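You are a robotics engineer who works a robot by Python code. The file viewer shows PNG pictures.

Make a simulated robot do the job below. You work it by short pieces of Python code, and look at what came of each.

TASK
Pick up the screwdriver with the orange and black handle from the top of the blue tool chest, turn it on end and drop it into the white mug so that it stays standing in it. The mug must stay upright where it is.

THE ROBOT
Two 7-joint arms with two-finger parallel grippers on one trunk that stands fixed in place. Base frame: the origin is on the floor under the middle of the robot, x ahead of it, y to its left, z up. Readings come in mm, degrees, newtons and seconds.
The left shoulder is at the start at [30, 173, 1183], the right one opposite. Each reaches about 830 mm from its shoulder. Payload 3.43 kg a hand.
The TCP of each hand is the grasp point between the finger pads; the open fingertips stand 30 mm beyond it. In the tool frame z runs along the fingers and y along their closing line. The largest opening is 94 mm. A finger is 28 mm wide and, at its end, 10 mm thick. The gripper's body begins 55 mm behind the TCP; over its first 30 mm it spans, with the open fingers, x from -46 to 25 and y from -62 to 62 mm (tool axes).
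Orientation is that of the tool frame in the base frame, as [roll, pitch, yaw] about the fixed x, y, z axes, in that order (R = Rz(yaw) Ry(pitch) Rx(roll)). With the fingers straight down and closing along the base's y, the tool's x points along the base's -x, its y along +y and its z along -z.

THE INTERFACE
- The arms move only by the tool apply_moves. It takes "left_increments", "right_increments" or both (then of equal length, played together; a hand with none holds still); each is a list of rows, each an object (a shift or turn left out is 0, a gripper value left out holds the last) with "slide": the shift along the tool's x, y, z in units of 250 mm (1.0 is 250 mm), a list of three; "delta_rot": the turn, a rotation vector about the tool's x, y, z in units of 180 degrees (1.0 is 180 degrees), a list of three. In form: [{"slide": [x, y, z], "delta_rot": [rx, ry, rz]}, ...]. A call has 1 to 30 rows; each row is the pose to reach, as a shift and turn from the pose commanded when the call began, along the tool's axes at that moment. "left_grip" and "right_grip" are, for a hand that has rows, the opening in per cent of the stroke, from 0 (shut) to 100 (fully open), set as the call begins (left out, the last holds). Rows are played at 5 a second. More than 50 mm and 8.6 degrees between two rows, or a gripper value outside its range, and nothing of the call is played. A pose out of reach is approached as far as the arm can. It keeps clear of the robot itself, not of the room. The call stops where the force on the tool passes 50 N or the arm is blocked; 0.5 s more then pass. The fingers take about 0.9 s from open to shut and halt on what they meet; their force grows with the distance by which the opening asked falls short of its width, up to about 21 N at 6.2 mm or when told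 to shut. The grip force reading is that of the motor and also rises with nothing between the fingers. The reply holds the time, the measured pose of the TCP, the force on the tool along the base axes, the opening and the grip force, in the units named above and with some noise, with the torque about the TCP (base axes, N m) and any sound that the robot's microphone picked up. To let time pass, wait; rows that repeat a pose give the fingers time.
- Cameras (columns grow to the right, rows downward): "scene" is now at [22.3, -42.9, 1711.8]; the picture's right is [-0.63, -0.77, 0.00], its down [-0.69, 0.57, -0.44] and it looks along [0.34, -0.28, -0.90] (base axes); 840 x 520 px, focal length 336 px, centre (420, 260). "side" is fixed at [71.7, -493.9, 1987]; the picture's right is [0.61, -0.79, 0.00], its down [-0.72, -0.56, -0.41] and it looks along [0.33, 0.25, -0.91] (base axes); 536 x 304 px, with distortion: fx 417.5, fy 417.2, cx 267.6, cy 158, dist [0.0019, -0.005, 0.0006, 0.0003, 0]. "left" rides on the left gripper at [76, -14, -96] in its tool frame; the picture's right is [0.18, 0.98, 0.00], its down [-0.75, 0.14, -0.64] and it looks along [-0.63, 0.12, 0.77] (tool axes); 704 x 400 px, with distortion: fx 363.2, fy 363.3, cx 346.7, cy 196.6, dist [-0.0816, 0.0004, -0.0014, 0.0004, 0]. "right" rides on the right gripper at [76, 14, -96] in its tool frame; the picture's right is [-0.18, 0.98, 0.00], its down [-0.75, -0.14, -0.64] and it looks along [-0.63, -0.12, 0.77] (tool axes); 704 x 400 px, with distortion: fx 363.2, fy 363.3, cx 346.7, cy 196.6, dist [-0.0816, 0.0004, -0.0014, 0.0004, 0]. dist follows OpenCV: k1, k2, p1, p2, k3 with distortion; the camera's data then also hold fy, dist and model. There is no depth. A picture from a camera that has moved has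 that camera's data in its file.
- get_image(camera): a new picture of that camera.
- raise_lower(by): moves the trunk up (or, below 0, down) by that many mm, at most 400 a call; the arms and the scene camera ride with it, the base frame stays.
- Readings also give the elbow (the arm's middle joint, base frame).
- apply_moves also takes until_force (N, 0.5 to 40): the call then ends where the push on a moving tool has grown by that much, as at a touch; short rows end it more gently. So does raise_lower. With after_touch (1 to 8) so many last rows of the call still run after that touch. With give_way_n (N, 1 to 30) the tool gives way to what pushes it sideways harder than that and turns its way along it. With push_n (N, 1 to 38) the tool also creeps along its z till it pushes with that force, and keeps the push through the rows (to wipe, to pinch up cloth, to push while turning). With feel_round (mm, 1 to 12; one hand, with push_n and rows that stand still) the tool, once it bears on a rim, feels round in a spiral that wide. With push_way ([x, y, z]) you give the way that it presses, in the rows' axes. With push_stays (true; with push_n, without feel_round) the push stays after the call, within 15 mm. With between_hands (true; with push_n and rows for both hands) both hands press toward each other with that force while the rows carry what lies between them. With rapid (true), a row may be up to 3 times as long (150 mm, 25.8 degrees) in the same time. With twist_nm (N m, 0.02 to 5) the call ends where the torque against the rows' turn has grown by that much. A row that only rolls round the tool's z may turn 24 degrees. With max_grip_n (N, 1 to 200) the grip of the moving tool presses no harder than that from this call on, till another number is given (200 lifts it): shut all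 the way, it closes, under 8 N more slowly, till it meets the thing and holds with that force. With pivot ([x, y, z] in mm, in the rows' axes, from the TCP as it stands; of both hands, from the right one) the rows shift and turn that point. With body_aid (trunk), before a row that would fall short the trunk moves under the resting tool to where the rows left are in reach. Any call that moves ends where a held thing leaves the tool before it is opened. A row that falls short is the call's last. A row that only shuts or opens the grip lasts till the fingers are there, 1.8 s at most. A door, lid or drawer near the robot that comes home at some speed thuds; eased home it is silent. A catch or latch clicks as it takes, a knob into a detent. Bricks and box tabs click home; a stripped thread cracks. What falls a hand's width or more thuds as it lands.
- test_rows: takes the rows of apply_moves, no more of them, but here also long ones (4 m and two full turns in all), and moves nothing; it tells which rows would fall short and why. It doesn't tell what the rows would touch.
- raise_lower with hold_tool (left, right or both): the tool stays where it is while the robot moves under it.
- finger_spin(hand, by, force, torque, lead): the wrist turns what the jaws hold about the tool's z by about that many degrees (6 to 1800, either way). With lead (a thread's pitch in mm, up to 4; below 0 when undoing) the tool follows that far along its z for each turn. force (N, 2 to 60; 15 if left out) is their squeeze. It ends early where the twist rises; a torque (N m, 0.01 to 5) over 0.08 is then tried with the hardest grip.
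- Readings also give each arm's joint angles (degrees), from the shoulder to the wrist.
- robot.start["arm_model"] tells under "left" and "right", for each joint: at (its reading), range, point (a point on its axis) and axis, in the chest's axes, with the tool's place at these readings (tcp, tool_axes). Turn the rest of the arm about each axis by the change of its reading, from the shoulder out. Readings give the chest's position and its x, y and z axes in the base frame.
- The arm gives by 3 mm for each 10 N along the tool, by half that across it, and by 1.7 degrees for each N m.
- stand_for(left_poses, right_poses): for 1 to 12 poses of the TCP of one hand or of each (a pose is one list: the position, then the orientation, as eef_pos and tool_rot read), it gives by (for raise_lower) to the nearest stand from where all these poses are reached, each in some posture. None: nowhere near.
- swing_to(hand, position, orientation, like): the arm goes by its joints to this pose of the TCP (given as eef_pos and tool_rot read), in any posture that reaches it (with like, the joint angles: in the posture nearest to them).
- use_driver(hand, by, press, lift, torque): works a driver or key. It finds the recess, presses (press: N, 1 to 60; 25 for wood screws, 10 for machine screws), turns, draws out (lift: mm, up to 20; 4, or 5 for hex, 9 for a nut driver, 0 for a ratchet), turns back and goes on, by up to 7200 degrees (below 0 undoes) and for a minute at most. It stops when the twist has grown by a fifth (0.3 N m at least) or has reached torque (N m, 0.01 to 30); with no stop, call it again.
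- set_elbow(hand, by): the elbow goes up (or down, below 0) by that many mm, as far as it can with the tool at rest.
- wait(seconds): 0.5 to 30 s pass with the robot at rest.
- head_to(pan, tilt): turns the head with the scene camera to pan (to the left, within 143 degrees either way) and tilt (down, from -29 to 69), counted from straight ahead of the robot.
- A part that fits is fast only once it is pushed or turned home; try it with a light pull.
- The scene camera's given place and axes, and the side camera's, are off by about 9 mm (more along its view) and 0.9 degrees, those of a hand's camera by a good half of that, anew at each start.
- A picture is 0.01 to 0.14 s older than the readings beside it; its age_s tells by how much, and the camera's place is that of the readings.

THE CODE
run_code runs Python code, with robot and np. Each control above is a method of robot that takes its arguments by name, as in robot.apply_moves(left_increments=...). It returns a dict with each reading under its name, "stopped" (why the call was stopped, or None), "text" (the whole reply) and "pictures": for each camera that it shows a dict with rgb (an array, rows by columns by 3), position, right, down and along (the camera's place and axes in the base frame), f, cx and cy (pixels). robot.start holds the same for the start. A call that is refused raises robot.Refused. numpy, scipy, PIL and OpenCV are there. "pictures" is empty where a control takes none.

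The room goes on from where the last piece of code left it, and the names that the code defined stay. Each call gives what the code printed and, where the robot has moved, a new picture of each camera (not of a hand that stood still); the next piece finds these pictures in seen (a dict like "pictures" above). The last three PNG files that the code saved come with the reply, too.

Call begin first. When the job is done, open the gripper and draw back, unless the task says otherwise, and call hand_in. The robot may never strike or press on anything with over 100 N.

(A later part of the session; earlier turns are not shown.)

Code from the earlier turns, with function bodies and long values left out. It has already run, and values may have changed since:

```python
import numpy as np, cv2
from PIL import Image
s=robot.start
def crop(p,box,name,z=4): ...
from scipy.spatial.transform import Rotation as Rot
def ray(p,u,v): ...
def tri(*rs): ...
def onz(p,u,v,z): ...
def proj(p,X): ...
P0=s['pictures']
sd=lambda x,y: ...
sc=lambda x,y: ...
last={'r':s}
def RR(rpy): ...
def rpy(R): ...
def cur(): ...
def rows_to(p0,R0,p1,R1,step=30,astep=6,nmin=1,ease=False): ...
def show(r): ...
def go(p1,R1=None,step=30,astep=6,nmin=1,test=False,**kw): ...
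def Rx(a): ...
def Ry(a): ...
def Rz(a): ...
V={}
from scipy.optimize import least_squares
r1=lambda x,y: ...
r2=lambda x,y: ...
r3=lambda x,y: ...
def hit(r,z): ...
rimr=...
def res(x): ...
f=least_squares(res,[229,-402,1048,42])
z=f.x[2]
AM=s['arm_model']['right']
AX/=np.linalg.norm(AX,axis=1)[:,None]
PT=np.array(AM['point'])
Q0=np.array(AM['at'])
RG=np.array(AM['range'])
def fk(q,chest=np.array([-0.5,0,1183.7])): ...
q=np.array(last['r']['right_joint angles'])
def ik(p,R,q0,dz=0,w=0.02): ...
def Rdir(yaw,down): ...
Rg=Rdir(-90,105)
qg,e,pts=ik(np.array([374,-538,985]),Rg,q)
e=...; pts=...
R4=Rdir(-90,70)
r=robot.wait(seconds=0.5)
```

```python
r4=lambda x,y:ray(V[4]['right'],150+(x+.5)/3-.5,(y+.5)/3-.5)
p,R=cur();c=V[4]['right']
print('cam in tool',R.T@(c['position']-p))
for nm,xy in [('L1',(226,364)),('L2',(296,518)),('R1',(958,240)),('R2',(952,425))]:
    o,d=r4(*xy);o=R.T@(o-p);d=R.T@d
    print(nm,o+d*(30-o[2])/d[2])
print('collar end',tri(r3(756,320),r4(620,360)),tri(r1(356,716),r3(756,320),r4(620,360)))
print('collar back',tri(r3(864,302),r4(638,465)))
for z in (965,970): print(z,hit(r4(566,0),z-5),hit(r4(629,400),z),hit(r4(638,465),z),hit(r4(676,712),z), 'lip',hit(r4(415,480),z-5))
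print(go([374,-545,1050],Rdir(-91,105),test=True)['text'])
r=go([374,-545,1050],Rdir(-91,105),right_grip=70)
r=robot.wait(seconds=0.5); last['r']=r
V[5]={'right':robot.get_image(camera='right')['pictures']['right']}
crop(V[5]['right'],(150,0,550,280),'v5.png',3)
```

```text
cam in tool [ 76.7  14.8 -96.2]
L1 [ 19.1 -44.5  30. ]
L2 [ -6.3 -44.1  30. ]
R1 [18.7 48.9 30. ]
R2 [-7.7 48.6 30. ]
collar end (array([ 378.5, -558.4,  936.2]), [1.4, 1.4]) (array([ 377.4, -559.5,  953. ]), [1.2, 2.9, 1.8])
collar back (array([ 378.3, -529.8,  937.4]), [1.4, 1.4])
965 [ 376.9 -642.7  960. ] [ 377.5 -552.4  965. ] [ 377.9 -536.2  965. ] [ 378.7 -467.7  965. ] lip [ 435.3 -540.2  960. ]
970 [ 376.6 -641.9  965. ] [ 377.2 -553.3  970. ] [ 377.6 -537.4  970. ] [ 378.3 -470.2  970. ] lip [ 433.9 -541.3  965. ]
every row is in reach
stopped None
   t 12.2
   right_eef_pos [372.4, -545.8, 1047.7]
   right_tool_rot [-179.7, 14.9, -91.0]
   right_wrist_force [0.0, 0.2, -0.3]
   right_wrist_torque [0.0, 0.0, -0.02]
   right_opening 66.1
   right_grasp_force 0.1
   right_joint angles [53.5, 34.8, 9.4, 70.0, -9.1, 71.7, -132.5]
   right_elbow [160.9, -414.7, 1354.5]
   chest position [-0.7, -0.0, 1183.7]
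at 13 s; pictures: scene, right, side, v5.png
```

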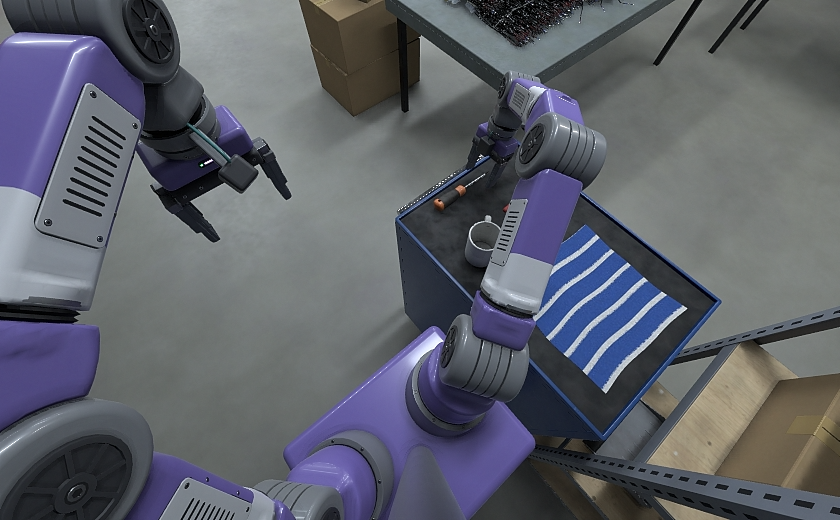

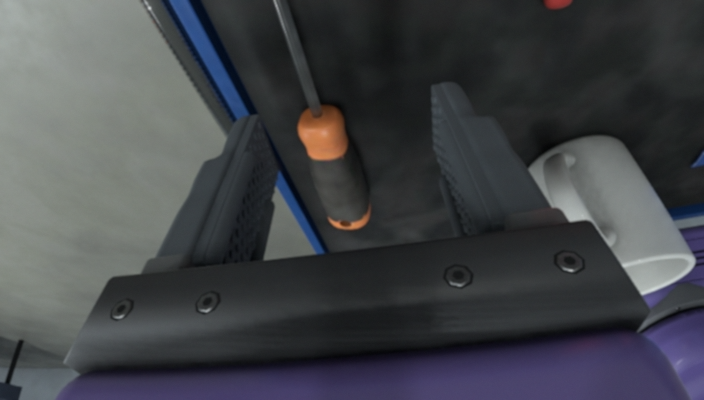

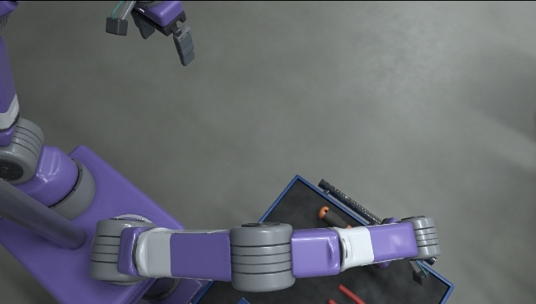

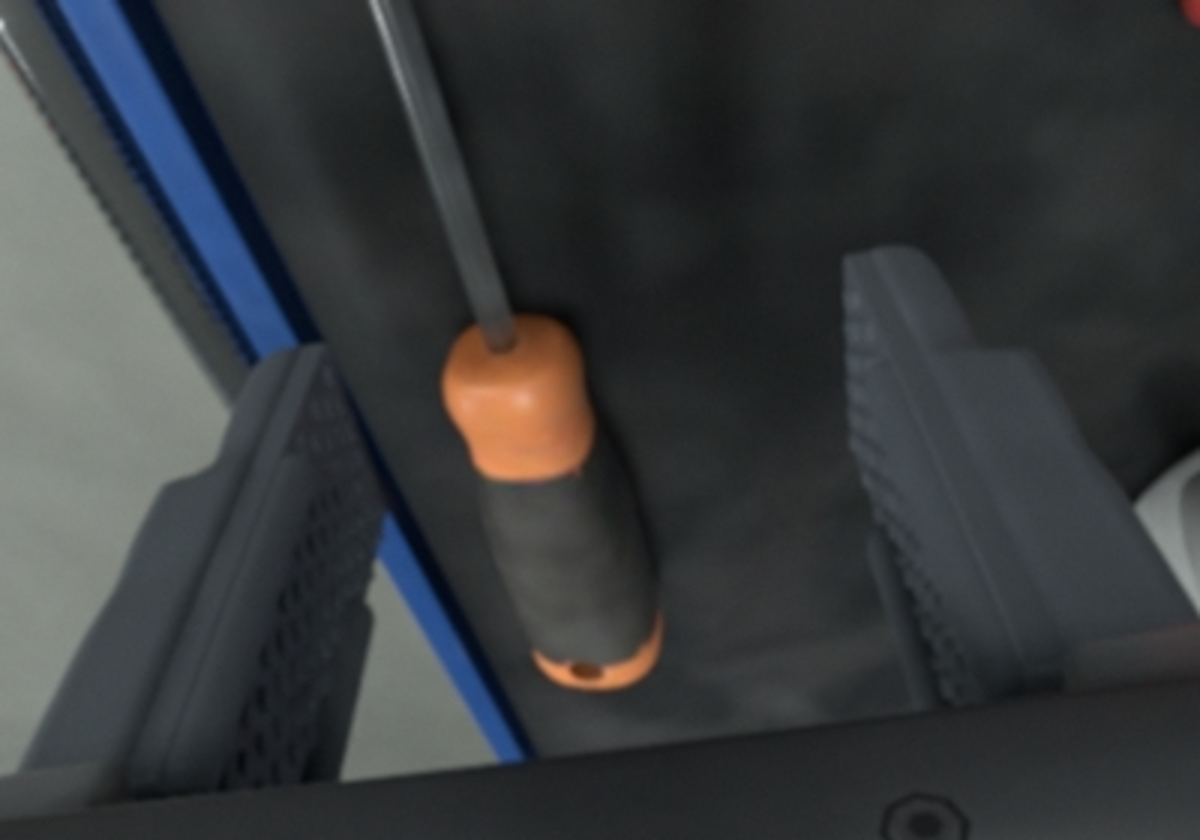

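```python
print(last['r']['text'])
A=dict(seen)
r=robot.wait(seconds=2); last['r']=r
B={c:robot.get_image(camera=c)['pictures'][c] for c in ('right','scene','side')}
for c in B: print(c,np.abs(cv2.GaussianBlur(A[c]['rgb'].astype(float)-B[c]['rgb'],(0,0),2)).max())
r5=lambda x,y:ray(V[5]['right'],150+(x+.5)/3-.5,(y+.5)/3-.5)
for z in (960,965,970): print(z,hit(r5(393,0),z-2),hit(r5(502,343),z),hit(r5(586,671),z+15),'lip',hit(r5(300,340),z-5))
def pair(p,q,box,name,z=5):
    a=Image.fromarray(p['rgb']).crop(box);b=Image.fromarray(q['rgb']).crop(box)
    im=Image.new('RGB',(a.width*2,a.height));im.paste(a,(0,0));im.paste(b,(a.width,0));im.resize((im.width*z,im.height*z),Image.BICUBIC).save(name)
pair(V[1]['scene'],B['scene'],(390,140,540,280),'a.png')
pair(P0['side'],B['side'],(280,170,440,304),'b.png')
```

```text
t: 12.7
left_eef_pos: [362.4, -24.0, 1375.1]
left_tool_rot: [180.0, 0.0, 180.0]
left_wrist_force: [-0.4, 0.3, 0.7]
left_mean force: [0.1, -0.27, 0.19]
left_wrist_torque: [0.02, -0.01, -0.02]
left_opening: 93.8
left_grasp_force: 0.0
left_joint angles: [-41.3, 24.2, 4.3, 67.7, -16.1, 102.3, 44.0]
left_elbow: [149.9, 164.7, 1483.7]
right_eef_pos: [372.1, -545.4, 1047.7]
right_tool_rot: [-179.7, 14.8, -90.9]
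right_wrist_force: [0.6, 0.8, -0.7]
right_mean force: [0.44, -0.02, -0.23]
right_wrist_torque: [0.0, -0.02, -0.02]
right_opening: 66.1
right_grasp_force: 0.1
right_joint angles: [53.5, 34.7, 9.4, 70.2, -9.2, 71.6, -132.5]
right_elbow: [160.4, -416.9, 1356.0]
trunk travel left (down, up): [-300.0, 110.0]
chest position: [-0.6, 0.1, 1183.7]
chest axes: [[1.0, 0.0, 0.0], [0.0, 1.0, -0.0001], [0.0, 0.0001, 1.0]]
head pan, tilt: [-39.4, 63.9]
right 32.67903179655594
scene 26.008011177181114
side 6.265048336916997
960 [ 393.2 -573.4  958. ] [ 394.3 -506.6  960. ] [ 398.5 -407.6  975. ] lip [ 433.9 -512.7  955. ]
965 [ 392.1 -575.6  963. ] [ 393.1 -510.8  965. ] [ 397.1 -415.7  980. ] lip [ 431.6 -516.6  960. ]
970 [ 391.  -577.8  968. ] [ 392.  -515.1  970. ] [ 395.6 -423.8  985. ] lip [ 429.2 -520.6  965. ]
at 15 s; pictures: scene, side, a.png, b.png
```

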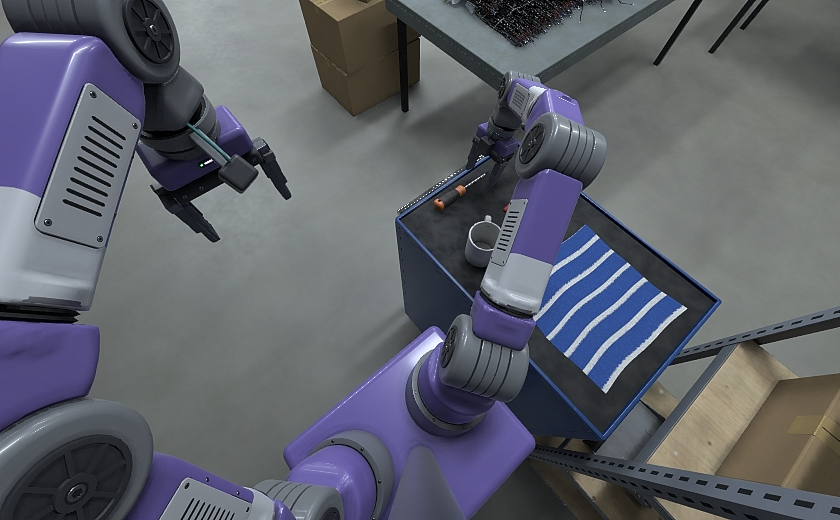

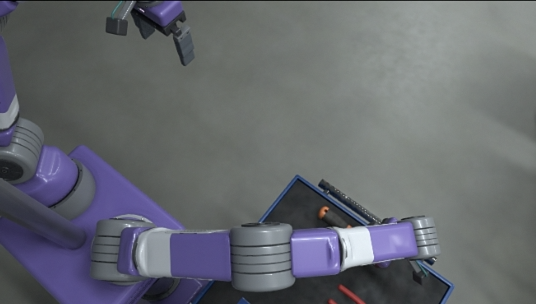

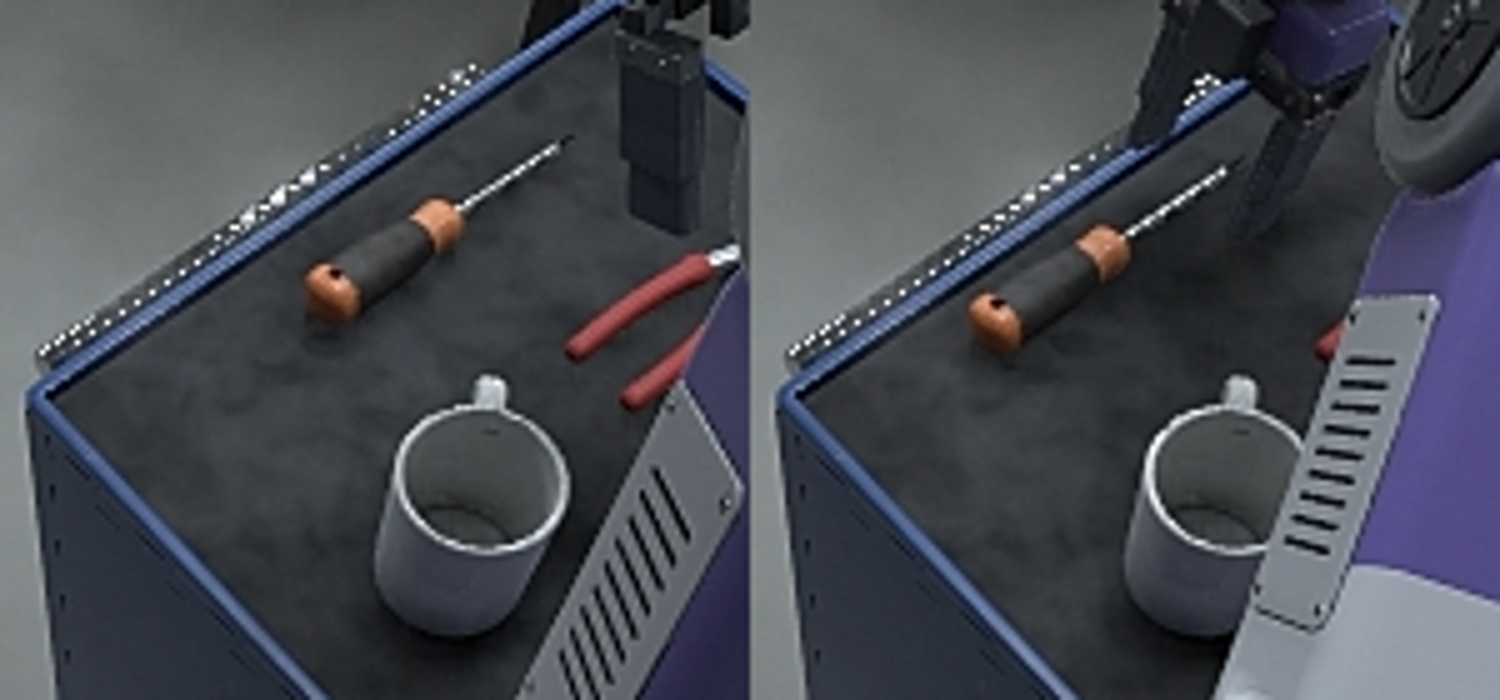

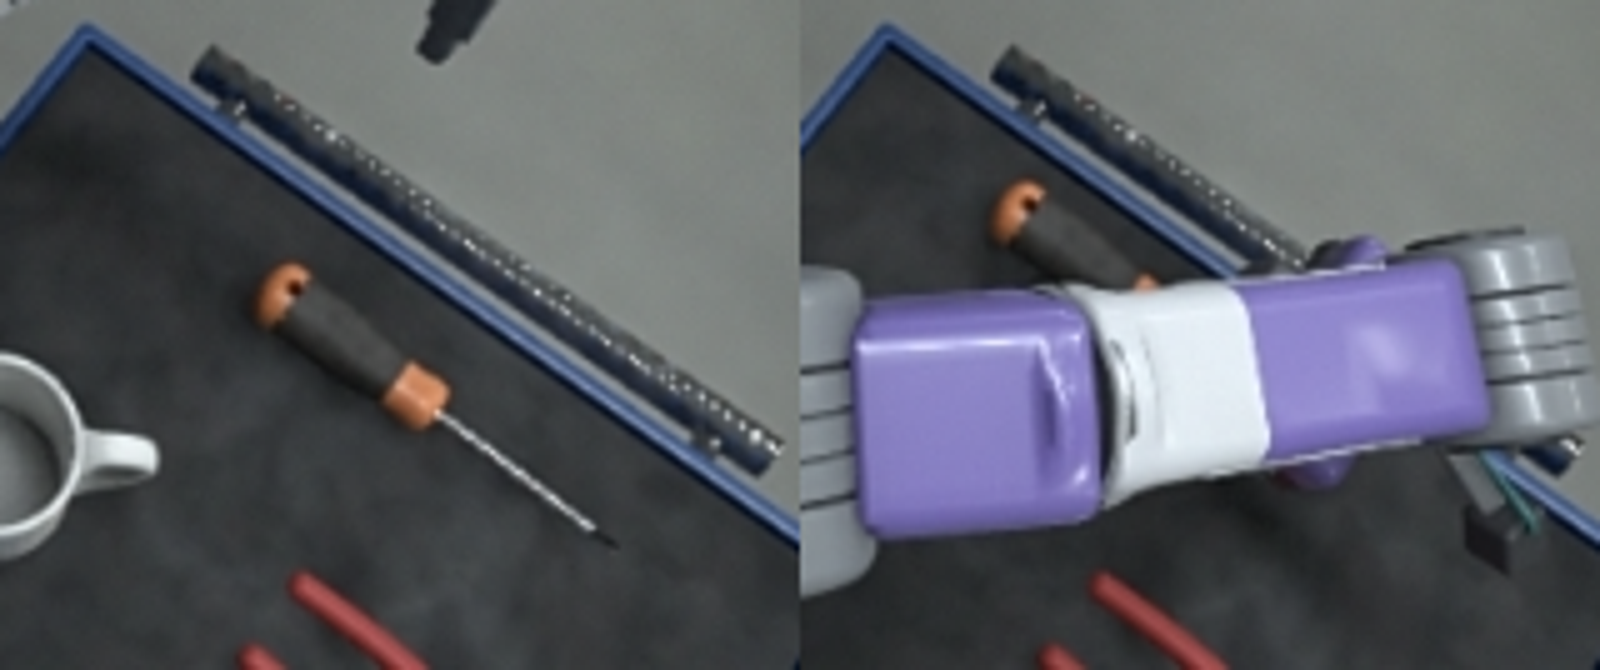

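```python
def snap(k):
    r=robot.wait(seconds=0.5); last['r']=r
    V[k]={'right':robot.get_image(camera='right')['pictures']['right']}
    return V[k]['right']
r=go([392,-510,1050],Rdir(-91,80),right_grip=60)
snap(6)
crop(V[6]['right'],(150,0,550,280),'v6.png',3)
crop(V[4]['right'],(404,0,704,400),'v4b.png',3)
crop(V[5]['right'],(404,0,704,400),'v5b.png',3)
```

```text
stopped None
   t 16.2
   right_eef_pos [393.2, -509.8, 1053.6]
   right_tool_rot [-180.0, -10.0, -91.1]
   right_wrist_force [0.3, -0.2, 1.1]
   right_wrist_torque [0.05, 0.0, 0.01]
   right_opening 56.0
   right_grasp_force 0.0
   right_joint angles [35.3, 24.5, 0.0, 93.4, -33.1, 48.8, -105.0]
   right_elbow [165.5, -358.7, 1412.0]
   chest position [-0.7, -0.2, 1183.7]
at 17 s; pictures: scene, right, side, v6.png, v4b.png, v5b.png
```

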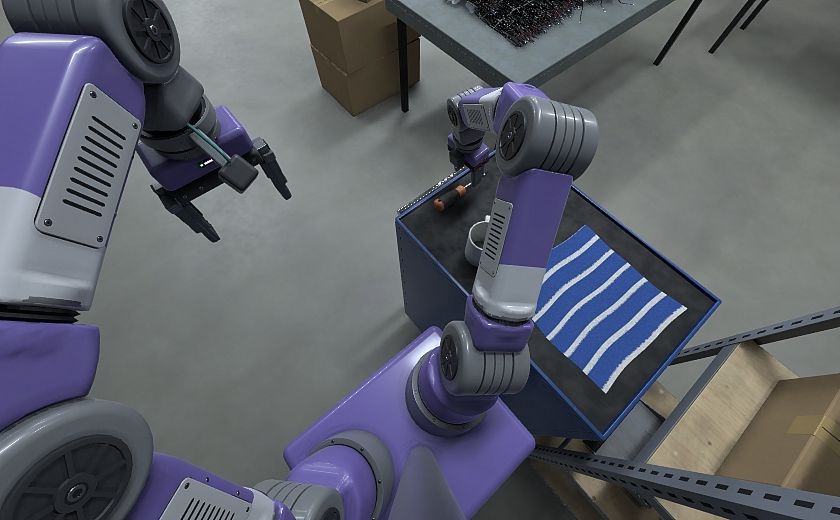

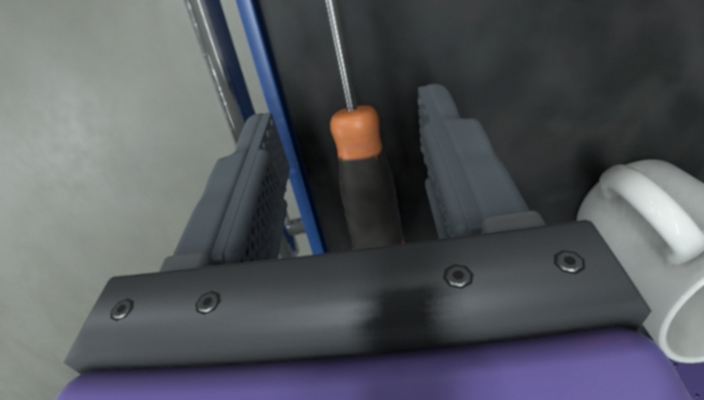

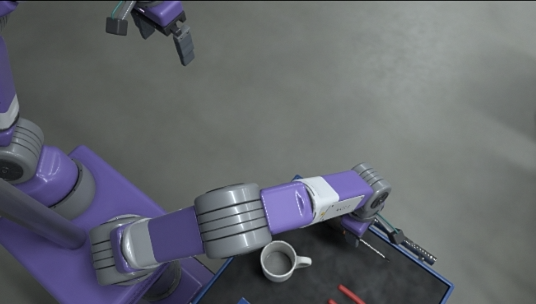

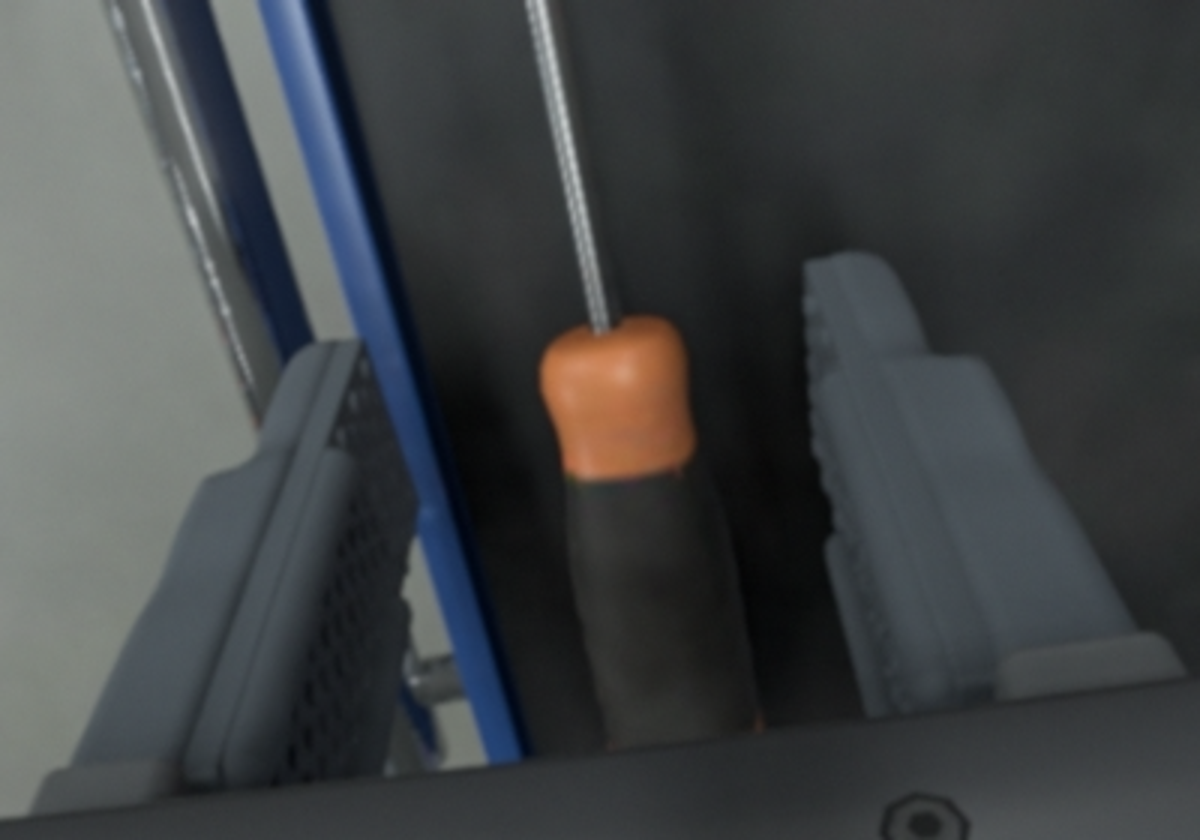

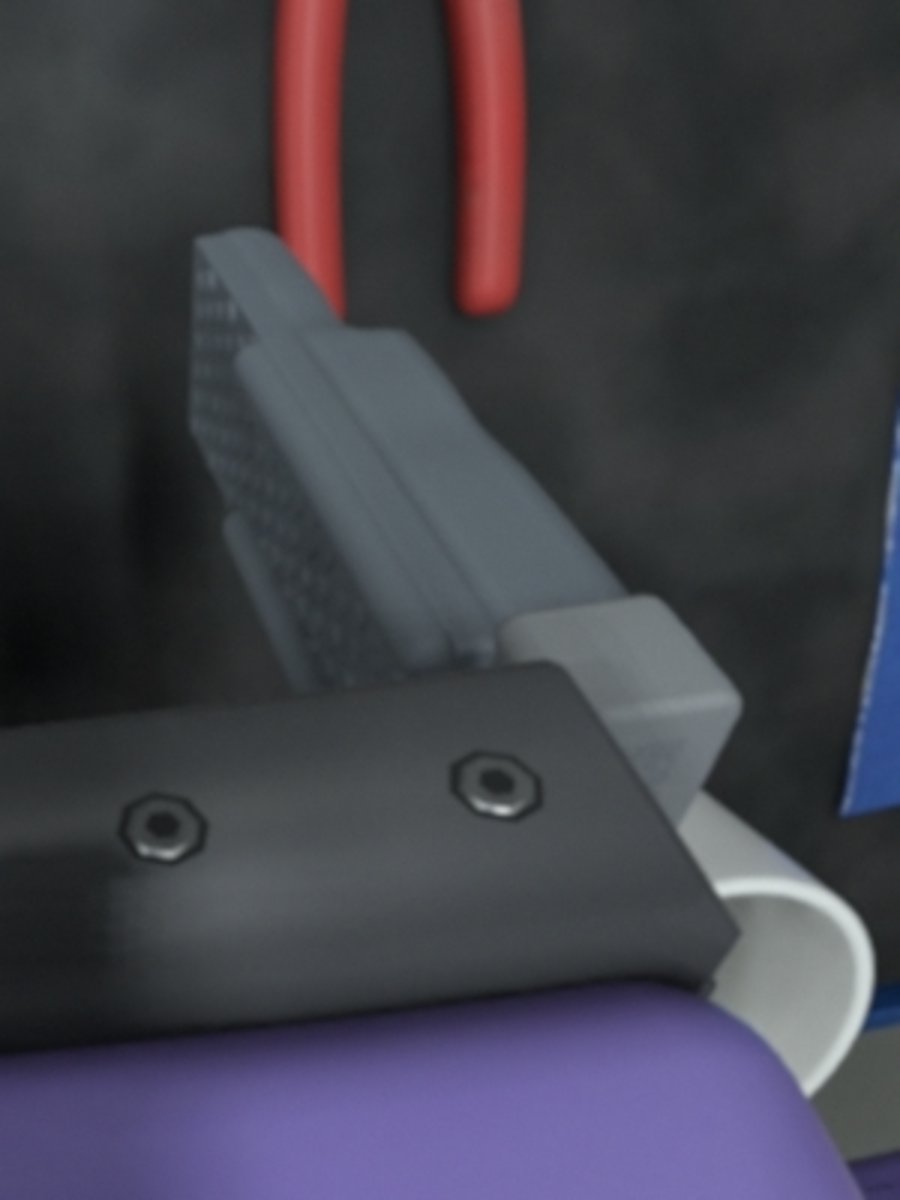

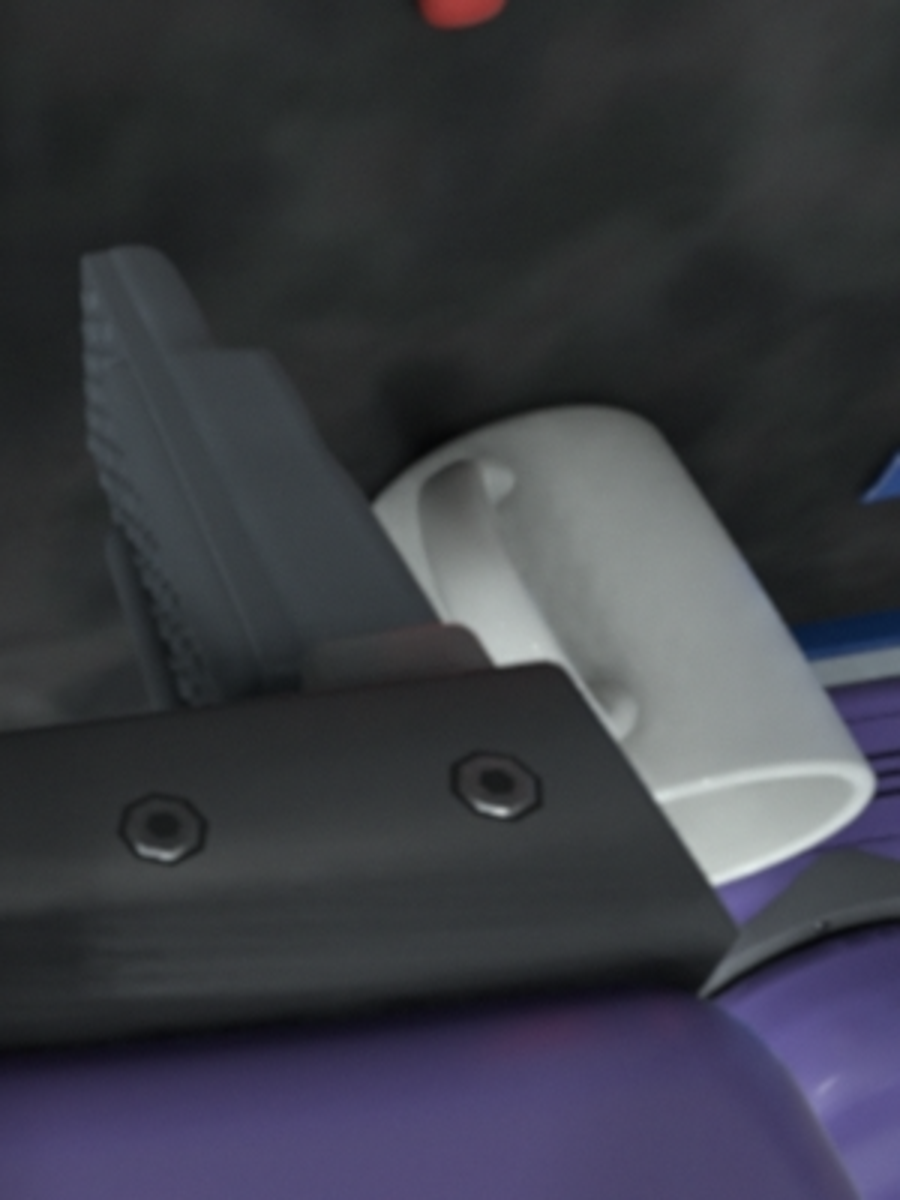

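```python
# nominal camera in tool frame
CP=np.array([76.5,14.3,-96.4])
Cn=np.array([[-0.184,0.983,0],[-0.7536,-0.141,-0.642],[-0.631,-0.118,0.7666]]).T
u_,_,vt=np.linalg.svd(Cn);Cn=u_@vt
def corr(p,x):
    C=np.stack([p['right'],p['down'],p['along']],1);R=C@Cn.T
    C2=R@Rot.from_rotvec(x[3:6],degrees=True).as_matrix()@Cn
    q=dict(p);q['position']=np.array(p['position'])+R@x[:3];q['right'],q['down'],q['along']=C2.T
    return q
def uv(x,y,x0,z=3,y0=0): return (x0+(x+.5)/z-.5,y0+(y+.5)/z-.5)
obs={'col_a':[(1,uv(356,716,230)),(2,uv(292,783,150)),(3,uv(756,320,100)),(4,uv(620,362,150))],
 'shaft':[(1,uv(139,738,230)),(3,uv(414,375,100))],
 'plier':[(1,uv(308,318,230)),(4,uv(486,295,404))],
 'plier2':[(1,uv(328,437,230)),(5,uv(462,2,404))],
 'cloth':[(2,uv(185,2,150)),(4,uv(840,814,404)),(5,uv(863,498,404))],
 'col_b':[(5,uv(502,343,150)),(6,uv(607,328,150))],
 'spot':[(4,uv(678,468,150))],
 'spot_b':[(5,uv(578,470,150)),(6,uv(678,472,150))]}
del obs['spot']
rim=[(1,uv(*q,230)) for q in [(855,59),(998,205),(678,245),(760,88),(950,98),(968,305),(700,155),(700,325)]]+[(2,uv(*q,150)) for q in [(637,123),(809,297),(637,473),(465,297),(516,174),(758,174),(758,421)]]+[(4,uv(*q,404)) for q in [(874,970),(850,1052),(765,877)]]+[(5,uv(*q,404)) for q in [(876,785),(800,855),(740,878),(770,768)]]
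tool0={'position':CP,'right':Cn[:,0],'down':Cn[:,1],'along':Cn[:,2],**{k:V[1]['right'][k] for k in ('f','fy','cx','cy','dist')}}
fing=[((226,364),(13,-46.85,30)),((296,518),(-13,-46.85,30)),((958,240),(13,46.85,30)),((952,425),(-13,46.85,30))]
names=list(obs)
def res(x):
    out=[];C={k:corr(V[k]['right'],x) for k in range(1,7)}
    for i,n in enumerate(names):
        for k,w in obs[n]: out+=list((proj(C[k],x[10+3*i:13+3*i])[0]-w)/1.2)
    t=np.linspace(0,2*np.pi,720)
    circ=np.stack([x[6]+x[9]*np.cos(t),x[7]+x[9]*np.sin(t),x[8]+0*t],1)
    for k,w in rim:
        X=onz(C[k],*w,x[8]);dd=X[:2]-x[6:8];Y=np.r_[x[6:8]+dd/np.linalg.norm(dd)*x[9],x[8]]
        out.append((np.linalg.norm(dd)-x[9])/(1.0 if k<5 else 2.5))
    T=corr(tool0,x)
    for w,X in fing: out+=list((proj(T,X)[0]-uv(*w,150))/2.5)
    out+=list(x[:3]/4)+list(x[3:6]/0.5)
    return np.array(out)
x0=np.r_[np.zeros(6),215,-405,1050,40,np.concatenate([tri(*[ray(V[k]['right'],*w) for k,w in obs[n]])[0] for n in names])]
f=least_squares(res,x0);X=f.x;CAL=X[:6].copy()
print('cal',np.round(CAL,2).tolist(),'rim',X[6:10]);print({n:X[10+3*i:13+3*i] for i,n in enumerate(names)});print(f.fun)
```

```text
cal [-7.74, -11.81, 4.84, -4.24, -0.73, -2.01] rim [ 221.9 -397.8 1061.2   40.2]
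{'col_a': array([ 377.7, -546.7,  954.9]), 'shaft': array([ 382.6, -630.8,  948.7]), 'plier': array([ 227.3, -542. ,  976.9]), 'plier2': array([ 265.9, -540.5,  962.6]), 'cloth': array([ 158.2, -453. , 1020.5]), 'col_b': array([ 387.8, -505. ,  969.3]), 'spot_b': array([ 379.6, -480.5,  980.3])}
[ -6.4  -3.2  -4.1  -1.2  -1.2  -6.6  -9.7   8.1  -4.    1.2   2.6  -0.7
 -11.3  -2.2  -2.1   7.7  -9.2  -4.9  -2.7   3.2  46.   17.6   1.9 -31.7
  23.    7.4  -0.8  -0.    0.8   0.1  -1.7  -0.1   1.6   0.1  -2.4   1.7
  -1.5  -2.5  -1.    1.6  -2.   -0.9  -2.4   0.2  -2.4  -4.9  -3.9  -0.9
  -0.5   5.1   3.3   8.2   3.2   2.7   0.2   6.7  -5.4  -0.4  -5.2   1.4
  -0.7  -1.8  -1.3  -1.6  -1.9  -3.    1.2  -8.5  -1.5  -4. ]
at 17 s; pictures: none, as the robot has not moved
```

```python
obs['cloth']=obs['cloth'][1:]
x0=np.r_[np.zeros(6),215,-405,1050,40,np.concatenate([tri(*[ray(V[k]['right'],*w) for k,w in obs[n]])[0] for n in names])]
f=least_squares(res,x0,loss='soft_l1');X=f.x;CAL=X[:6].copy()
print('cal',np.round(CAL,2).tolist(),'rim',X[6:10]);print({n:X[10+3*i:13+3*i] for i,n in enumerate(names)});print(f.fun)
C6=corr(V[6]['right'],CAL);C5=corr(V[5]['right'],CAL)
zc=X[10+3*names.index('col_b')+2]
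for nm,q in [('shaft',(547,0)),('collarL',(540,380)),('collarR',(688,355)),('waistL',(562,455)),('waistR',(695,440)),('bulgeL',(575,600)),('bulgeR',(742,600))]:
    print(nm,onz(C6,*uv(*q,150),zc))
print('lip inner',[onz(C6,*uv(*q,150),zc-5) for q in [(305,0),(385,300),(503,700)]])
print('mug base',[(z,np.linalg.norm(onz(C5,*uv(560,406,404),z)[:2]-X[6:8])) for z in (945,950,955,960)])
```

```text
cal [-3.47, -2.95, -1.84, -0.21, -0.4, -0.67] rim [ 220.6 -405.7 1054.    40. ]
{'col_a': array([ 378.6, -556.9,  970.9]), 'shaft': array([ 380., -645.,  961.]), 'plier': array([ 230.3, -549.6,  964.7]), 'plier2': array([ 272.2, -548.1,  966.3]), 'cloth': array([ 110.8, -383.1,  959.8]), 'col_b': array([ 394.1, -507.1,  969.3]), 'spot_b': array([ 385.3, -482.1,  981.1])}
[-0.1  1.   1.5  0.2 -0.2 -1.  -0.2 -0.3 -0.2  0.1  0.1 -0.  -0.3 -0.1
 -0.1  0.2  1.   0.5  0.2 -0.2 -0.4  0.2  0.4 -0.1  0.1  0.  -0.1 -0.
 -0.2 -0.   0.2  0.  -0.1  0.1 -0.1  0.2 -0.4 -0.4  0.1 -0.1 -0.   0.3
 -0.1 -0.3 -0.2  0.1  0.1 -0.4  0.2  0.8 -0.5  0.7  0.2  0.6  0.7 -0.1
  0.2  0.1 -0.6  0.7 -0.6 -0.3 -0.9 -0.7 -0.5 -0.4 -0.8 -1.3]
shaft [ 393.8 -561.5  969.3]
collarL [ 408.  -499.7  969.3]
collarR [ 380.5 -499.5  969.3]
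waistL [ 407.  -484.2  969.3]
waistR [ 381.6 -482.8  969.3]
bulgeL [ 410.8 -452.1  969.3]
bulgeR [ 377.  -446.1  969.3]
lip inner [array([ 433.1, -569.3,  964.3]), array([ 433.6, -518.3,  964.3]), array([ 432.6, -426.3,  964.3])]
mug base [(945, np.float64(22.673408270716315)), (950, np.float64(25.664783349591932)), (955, np.float64(30.247017423124266)), (960, np.float64(35.81461040483976))]
at 17 s; pictures: none, as the robot has not moved
```

```python
Rg=Rdir(-90.3,105)
r=go([394,-495,1022],Rg,step=10,astep=4,right_grip=50)
c=corr(snap(7),CAL)
def overlay(c,pts,name,box=(150,0,550,280),z=3):
    im=np.array(Image.fromarray(c['rgb']).crop(box).resize(((box[2]-box[0])*z,(box[3]-box[1])*z),Image.BICUBIC))
    for u,v in proj(c,pts):
        cv2.circle(im,(int((u-box[0]+.5)*z),int((v-box[1]+.5)*z)),3,(0,255,0),-1)
    Image.fromarray(im).save(name)
overlay(c,[[394,-507,969.3],[394,-560,965],[385.3,-482.1,981.1],[433,-500,964],[433,-450,964]],'a.png')
```

```text
stopped None
   t 18.5
   right_eef_pos [394.1, -494.1, 1019.4]
   right_tool_rot [179.5, 14.9, -90.1]
   right_wrist_force [0.4, 0.2, 0.5]
   right_wrist_torque [0.04, 0.03, 0.01]
   right_opening 47.0
   right_grasp_force 0.0
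   right_joint angles [49.2, 34.6, 9.8, 79.1, -10.7, 63.9, -126.6]
   right_elbow [172.3, -407.0, 1359.1]
   chest position [-0.5, 0.1, 1183.7]
at 19 s; pictures: scene, right, side, a.png
```

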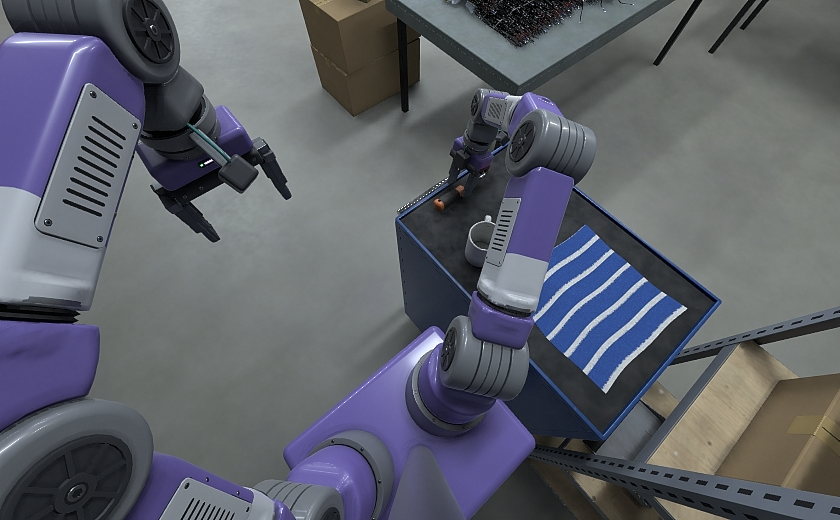

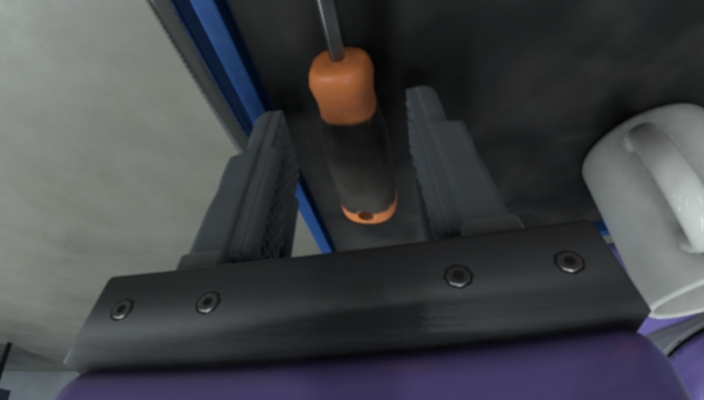

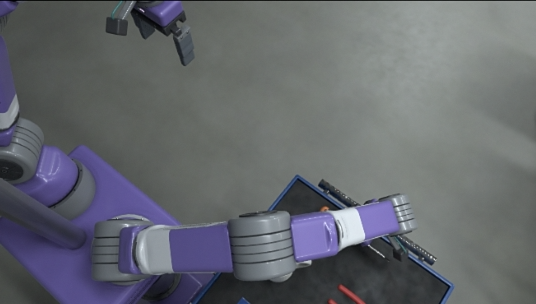

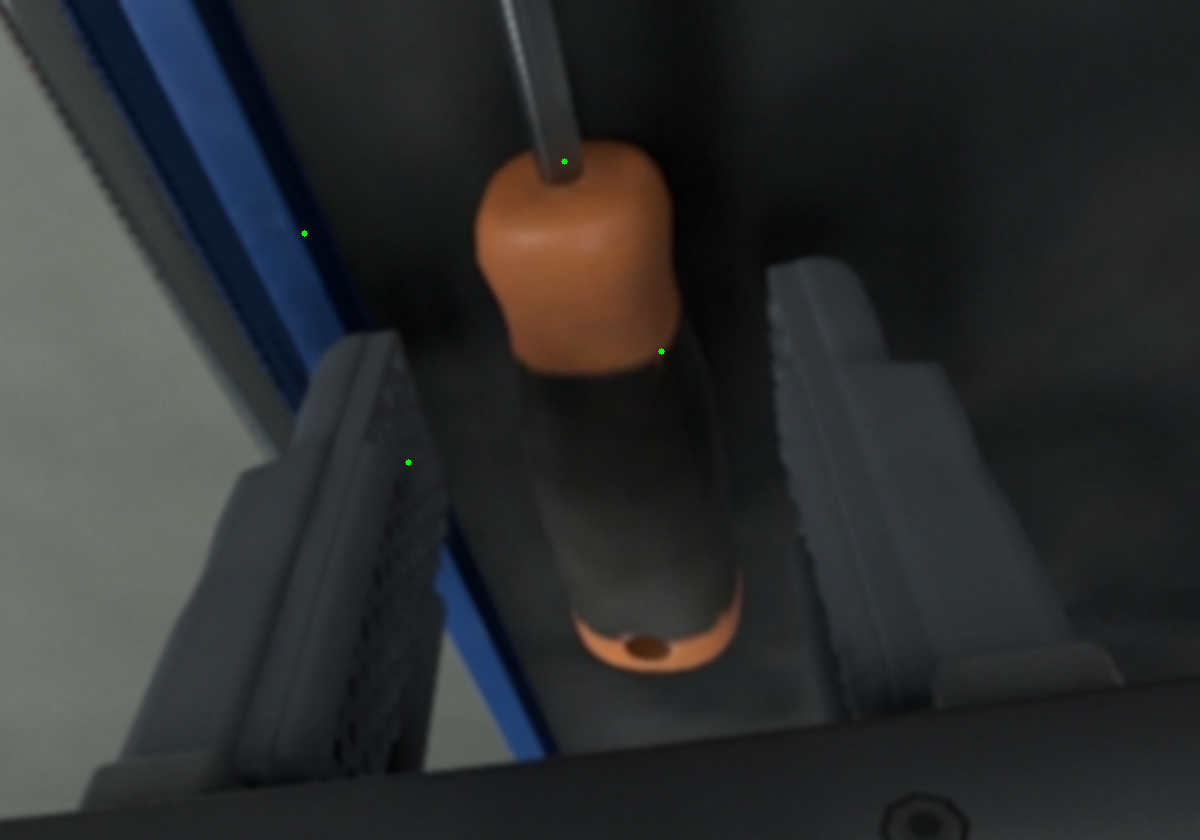

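```python
r=go([394,-495,992],Rg,step=3,until_force=4)
c=corr(snap(8),CAL)
show(last['r'])
overlay(c,[[394,-507,969.3],[385.3,-482.1,981.1]],'a.png')
```

```text
stopped None
   t 21.3
   right_eef_pos [394.1, -495.4, 992.2]
   right_tool_rot [-179.7, 15.0, -89.9]
   right_wrist_force [0.4, 0.4, 1.6]
   right_wrist_torque [0.03, 0.01, 0.03]
   right_opening 47.0
   right_grasp_force 0.2
   right_joint angles [50.2, 37.2, 9.8, 79.5, -10.8, 60.4, -127.5]
   right_elbow [176.1, -409.9, 1347.6]
   chest position [-0.7, -0.0, 1183.7]
stopped None
   t 21.8
   right_eef_pos [394.2, -495.4, 992.2]
   right_tool_rot [-179.7, 15.0, -89.9]
   right_wrist_force [-0.2, 0.6, 0.8]
   right_wrist_torque [-0.03, 0.03, 0.02]
   right_opening 47.0
   right_grasp_force 0.3
   right_joint angles [50.1, 37.3, 9.7, 79.5, -10.9, 60.4, -127.4]
   right_elbow [177.2, -411.0, 1347.3]
   chest position [-0.7, 0.1, 1183.7]
at 22 s; pictures: scene, right, side, a.png
```

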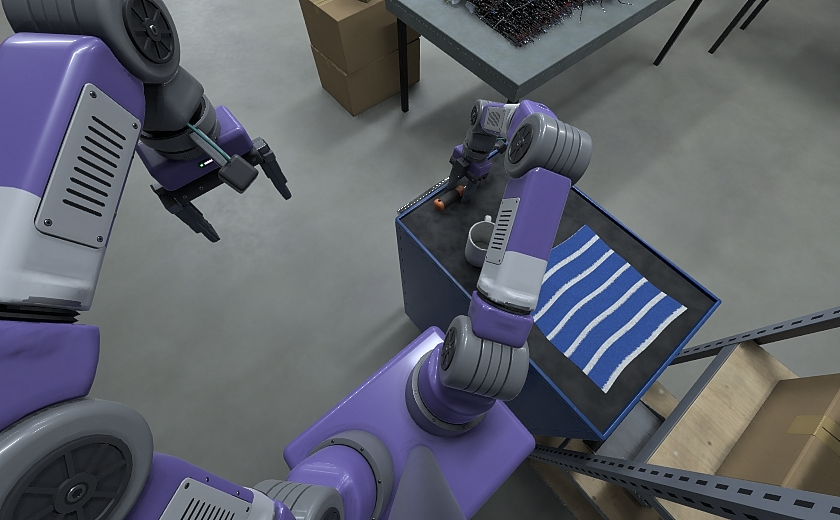

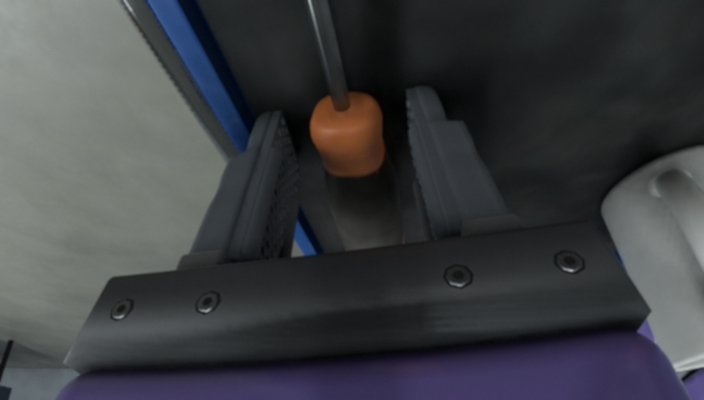

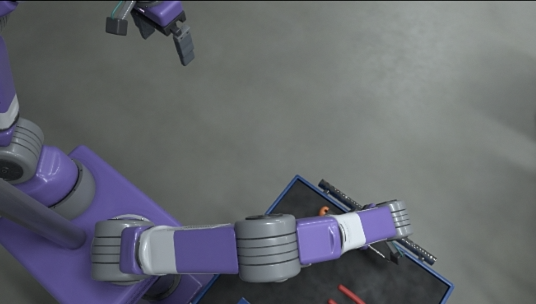

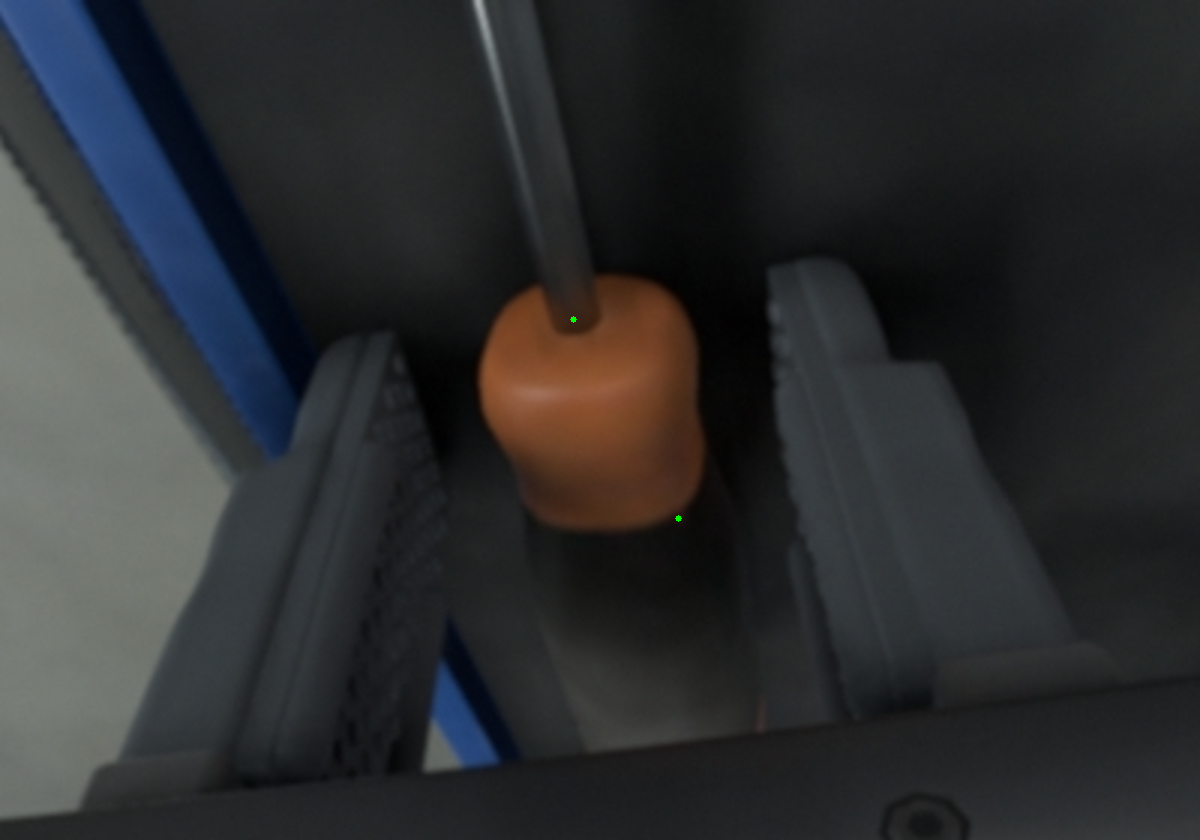

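```python
p,R=cur()
r=go(p+[0,0,-6],R,step=1,until_force=2.5)
p,R=cur()
if r['stopped']: r=go(p+[0,0,2],R,nmin=2)
r=robot.apply_moves(right_increments=[{}]*6,right_grip=0);last['r']=r;show(r)
c=corr(snap(9),CAL)
overlay(c,[[394,-507,969.3],[385.3,-482.1,981.1]],'a.png')
```

```text
stopped stopped in row 3 (right hand): the force on the tool changed by as much as was asked; the commanded pose now lies on the row's line, as far along as the tool got
   t 23.0
   right_eef_pos [394.0, -495.3, 992.2]
   right_tool_rot [-179.7, 15.0, -89.9]
   right_wrist_force [0.4, 0.0, -0.3]
   right_wrist_torque [-0.02, 0.01, 0.0]
   right_opening 47.0
   right_grasp_force 0.0
   right_joint angles [50.2, 37.2, 9.7, 79.5, -10.9, 60.4, -127.5]
   right_elbow [177.8, -409.1, 1347.2]
   chest position [-0.7, 0.1, 1183.7]
stopped None
   t 23.4
   right_eef_pos [393.8, -495.9, 993.9]
   right_tool_rot [-179.7, 15.0, -89.9]
   right_wrist_force [-0.2, -0.8, -0.1]
   right_wrist_torque [0.03, -0.02, -0.01]
   right_opening 47.0
   right_grasp_force 0.0
   right_joint angles [50.2, 37.1, 9.8, 79.6, -10.8, 60.5, -127.5]
   right_elbow [177.5, -408.9, 1346.1]
   chest position [-0.6, -0.0, 1183.7]
stopped None
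   t 25.4
   right_eef_pos [393.6, -495.6, 994.1]
   right_tool_rot [-179.7, 15.0, -90.4]
   right_wrist_force [0.0, 1.5, 0.0]
   right_wrist_torque [0.0, 0.01, 0.01]
   right_opening 27.9
   right_grasp_force 21.2
   right_joint angles [50.2, 37.0, 9.7, 79.7, -10.7, 60.3, -127.2]
   right_elbow [177.5, -408.9, 1346.1]
   chest position [-0.6, -0.0, 1183.7]
at 26 s; pictures: scene, right, side, a.png
```

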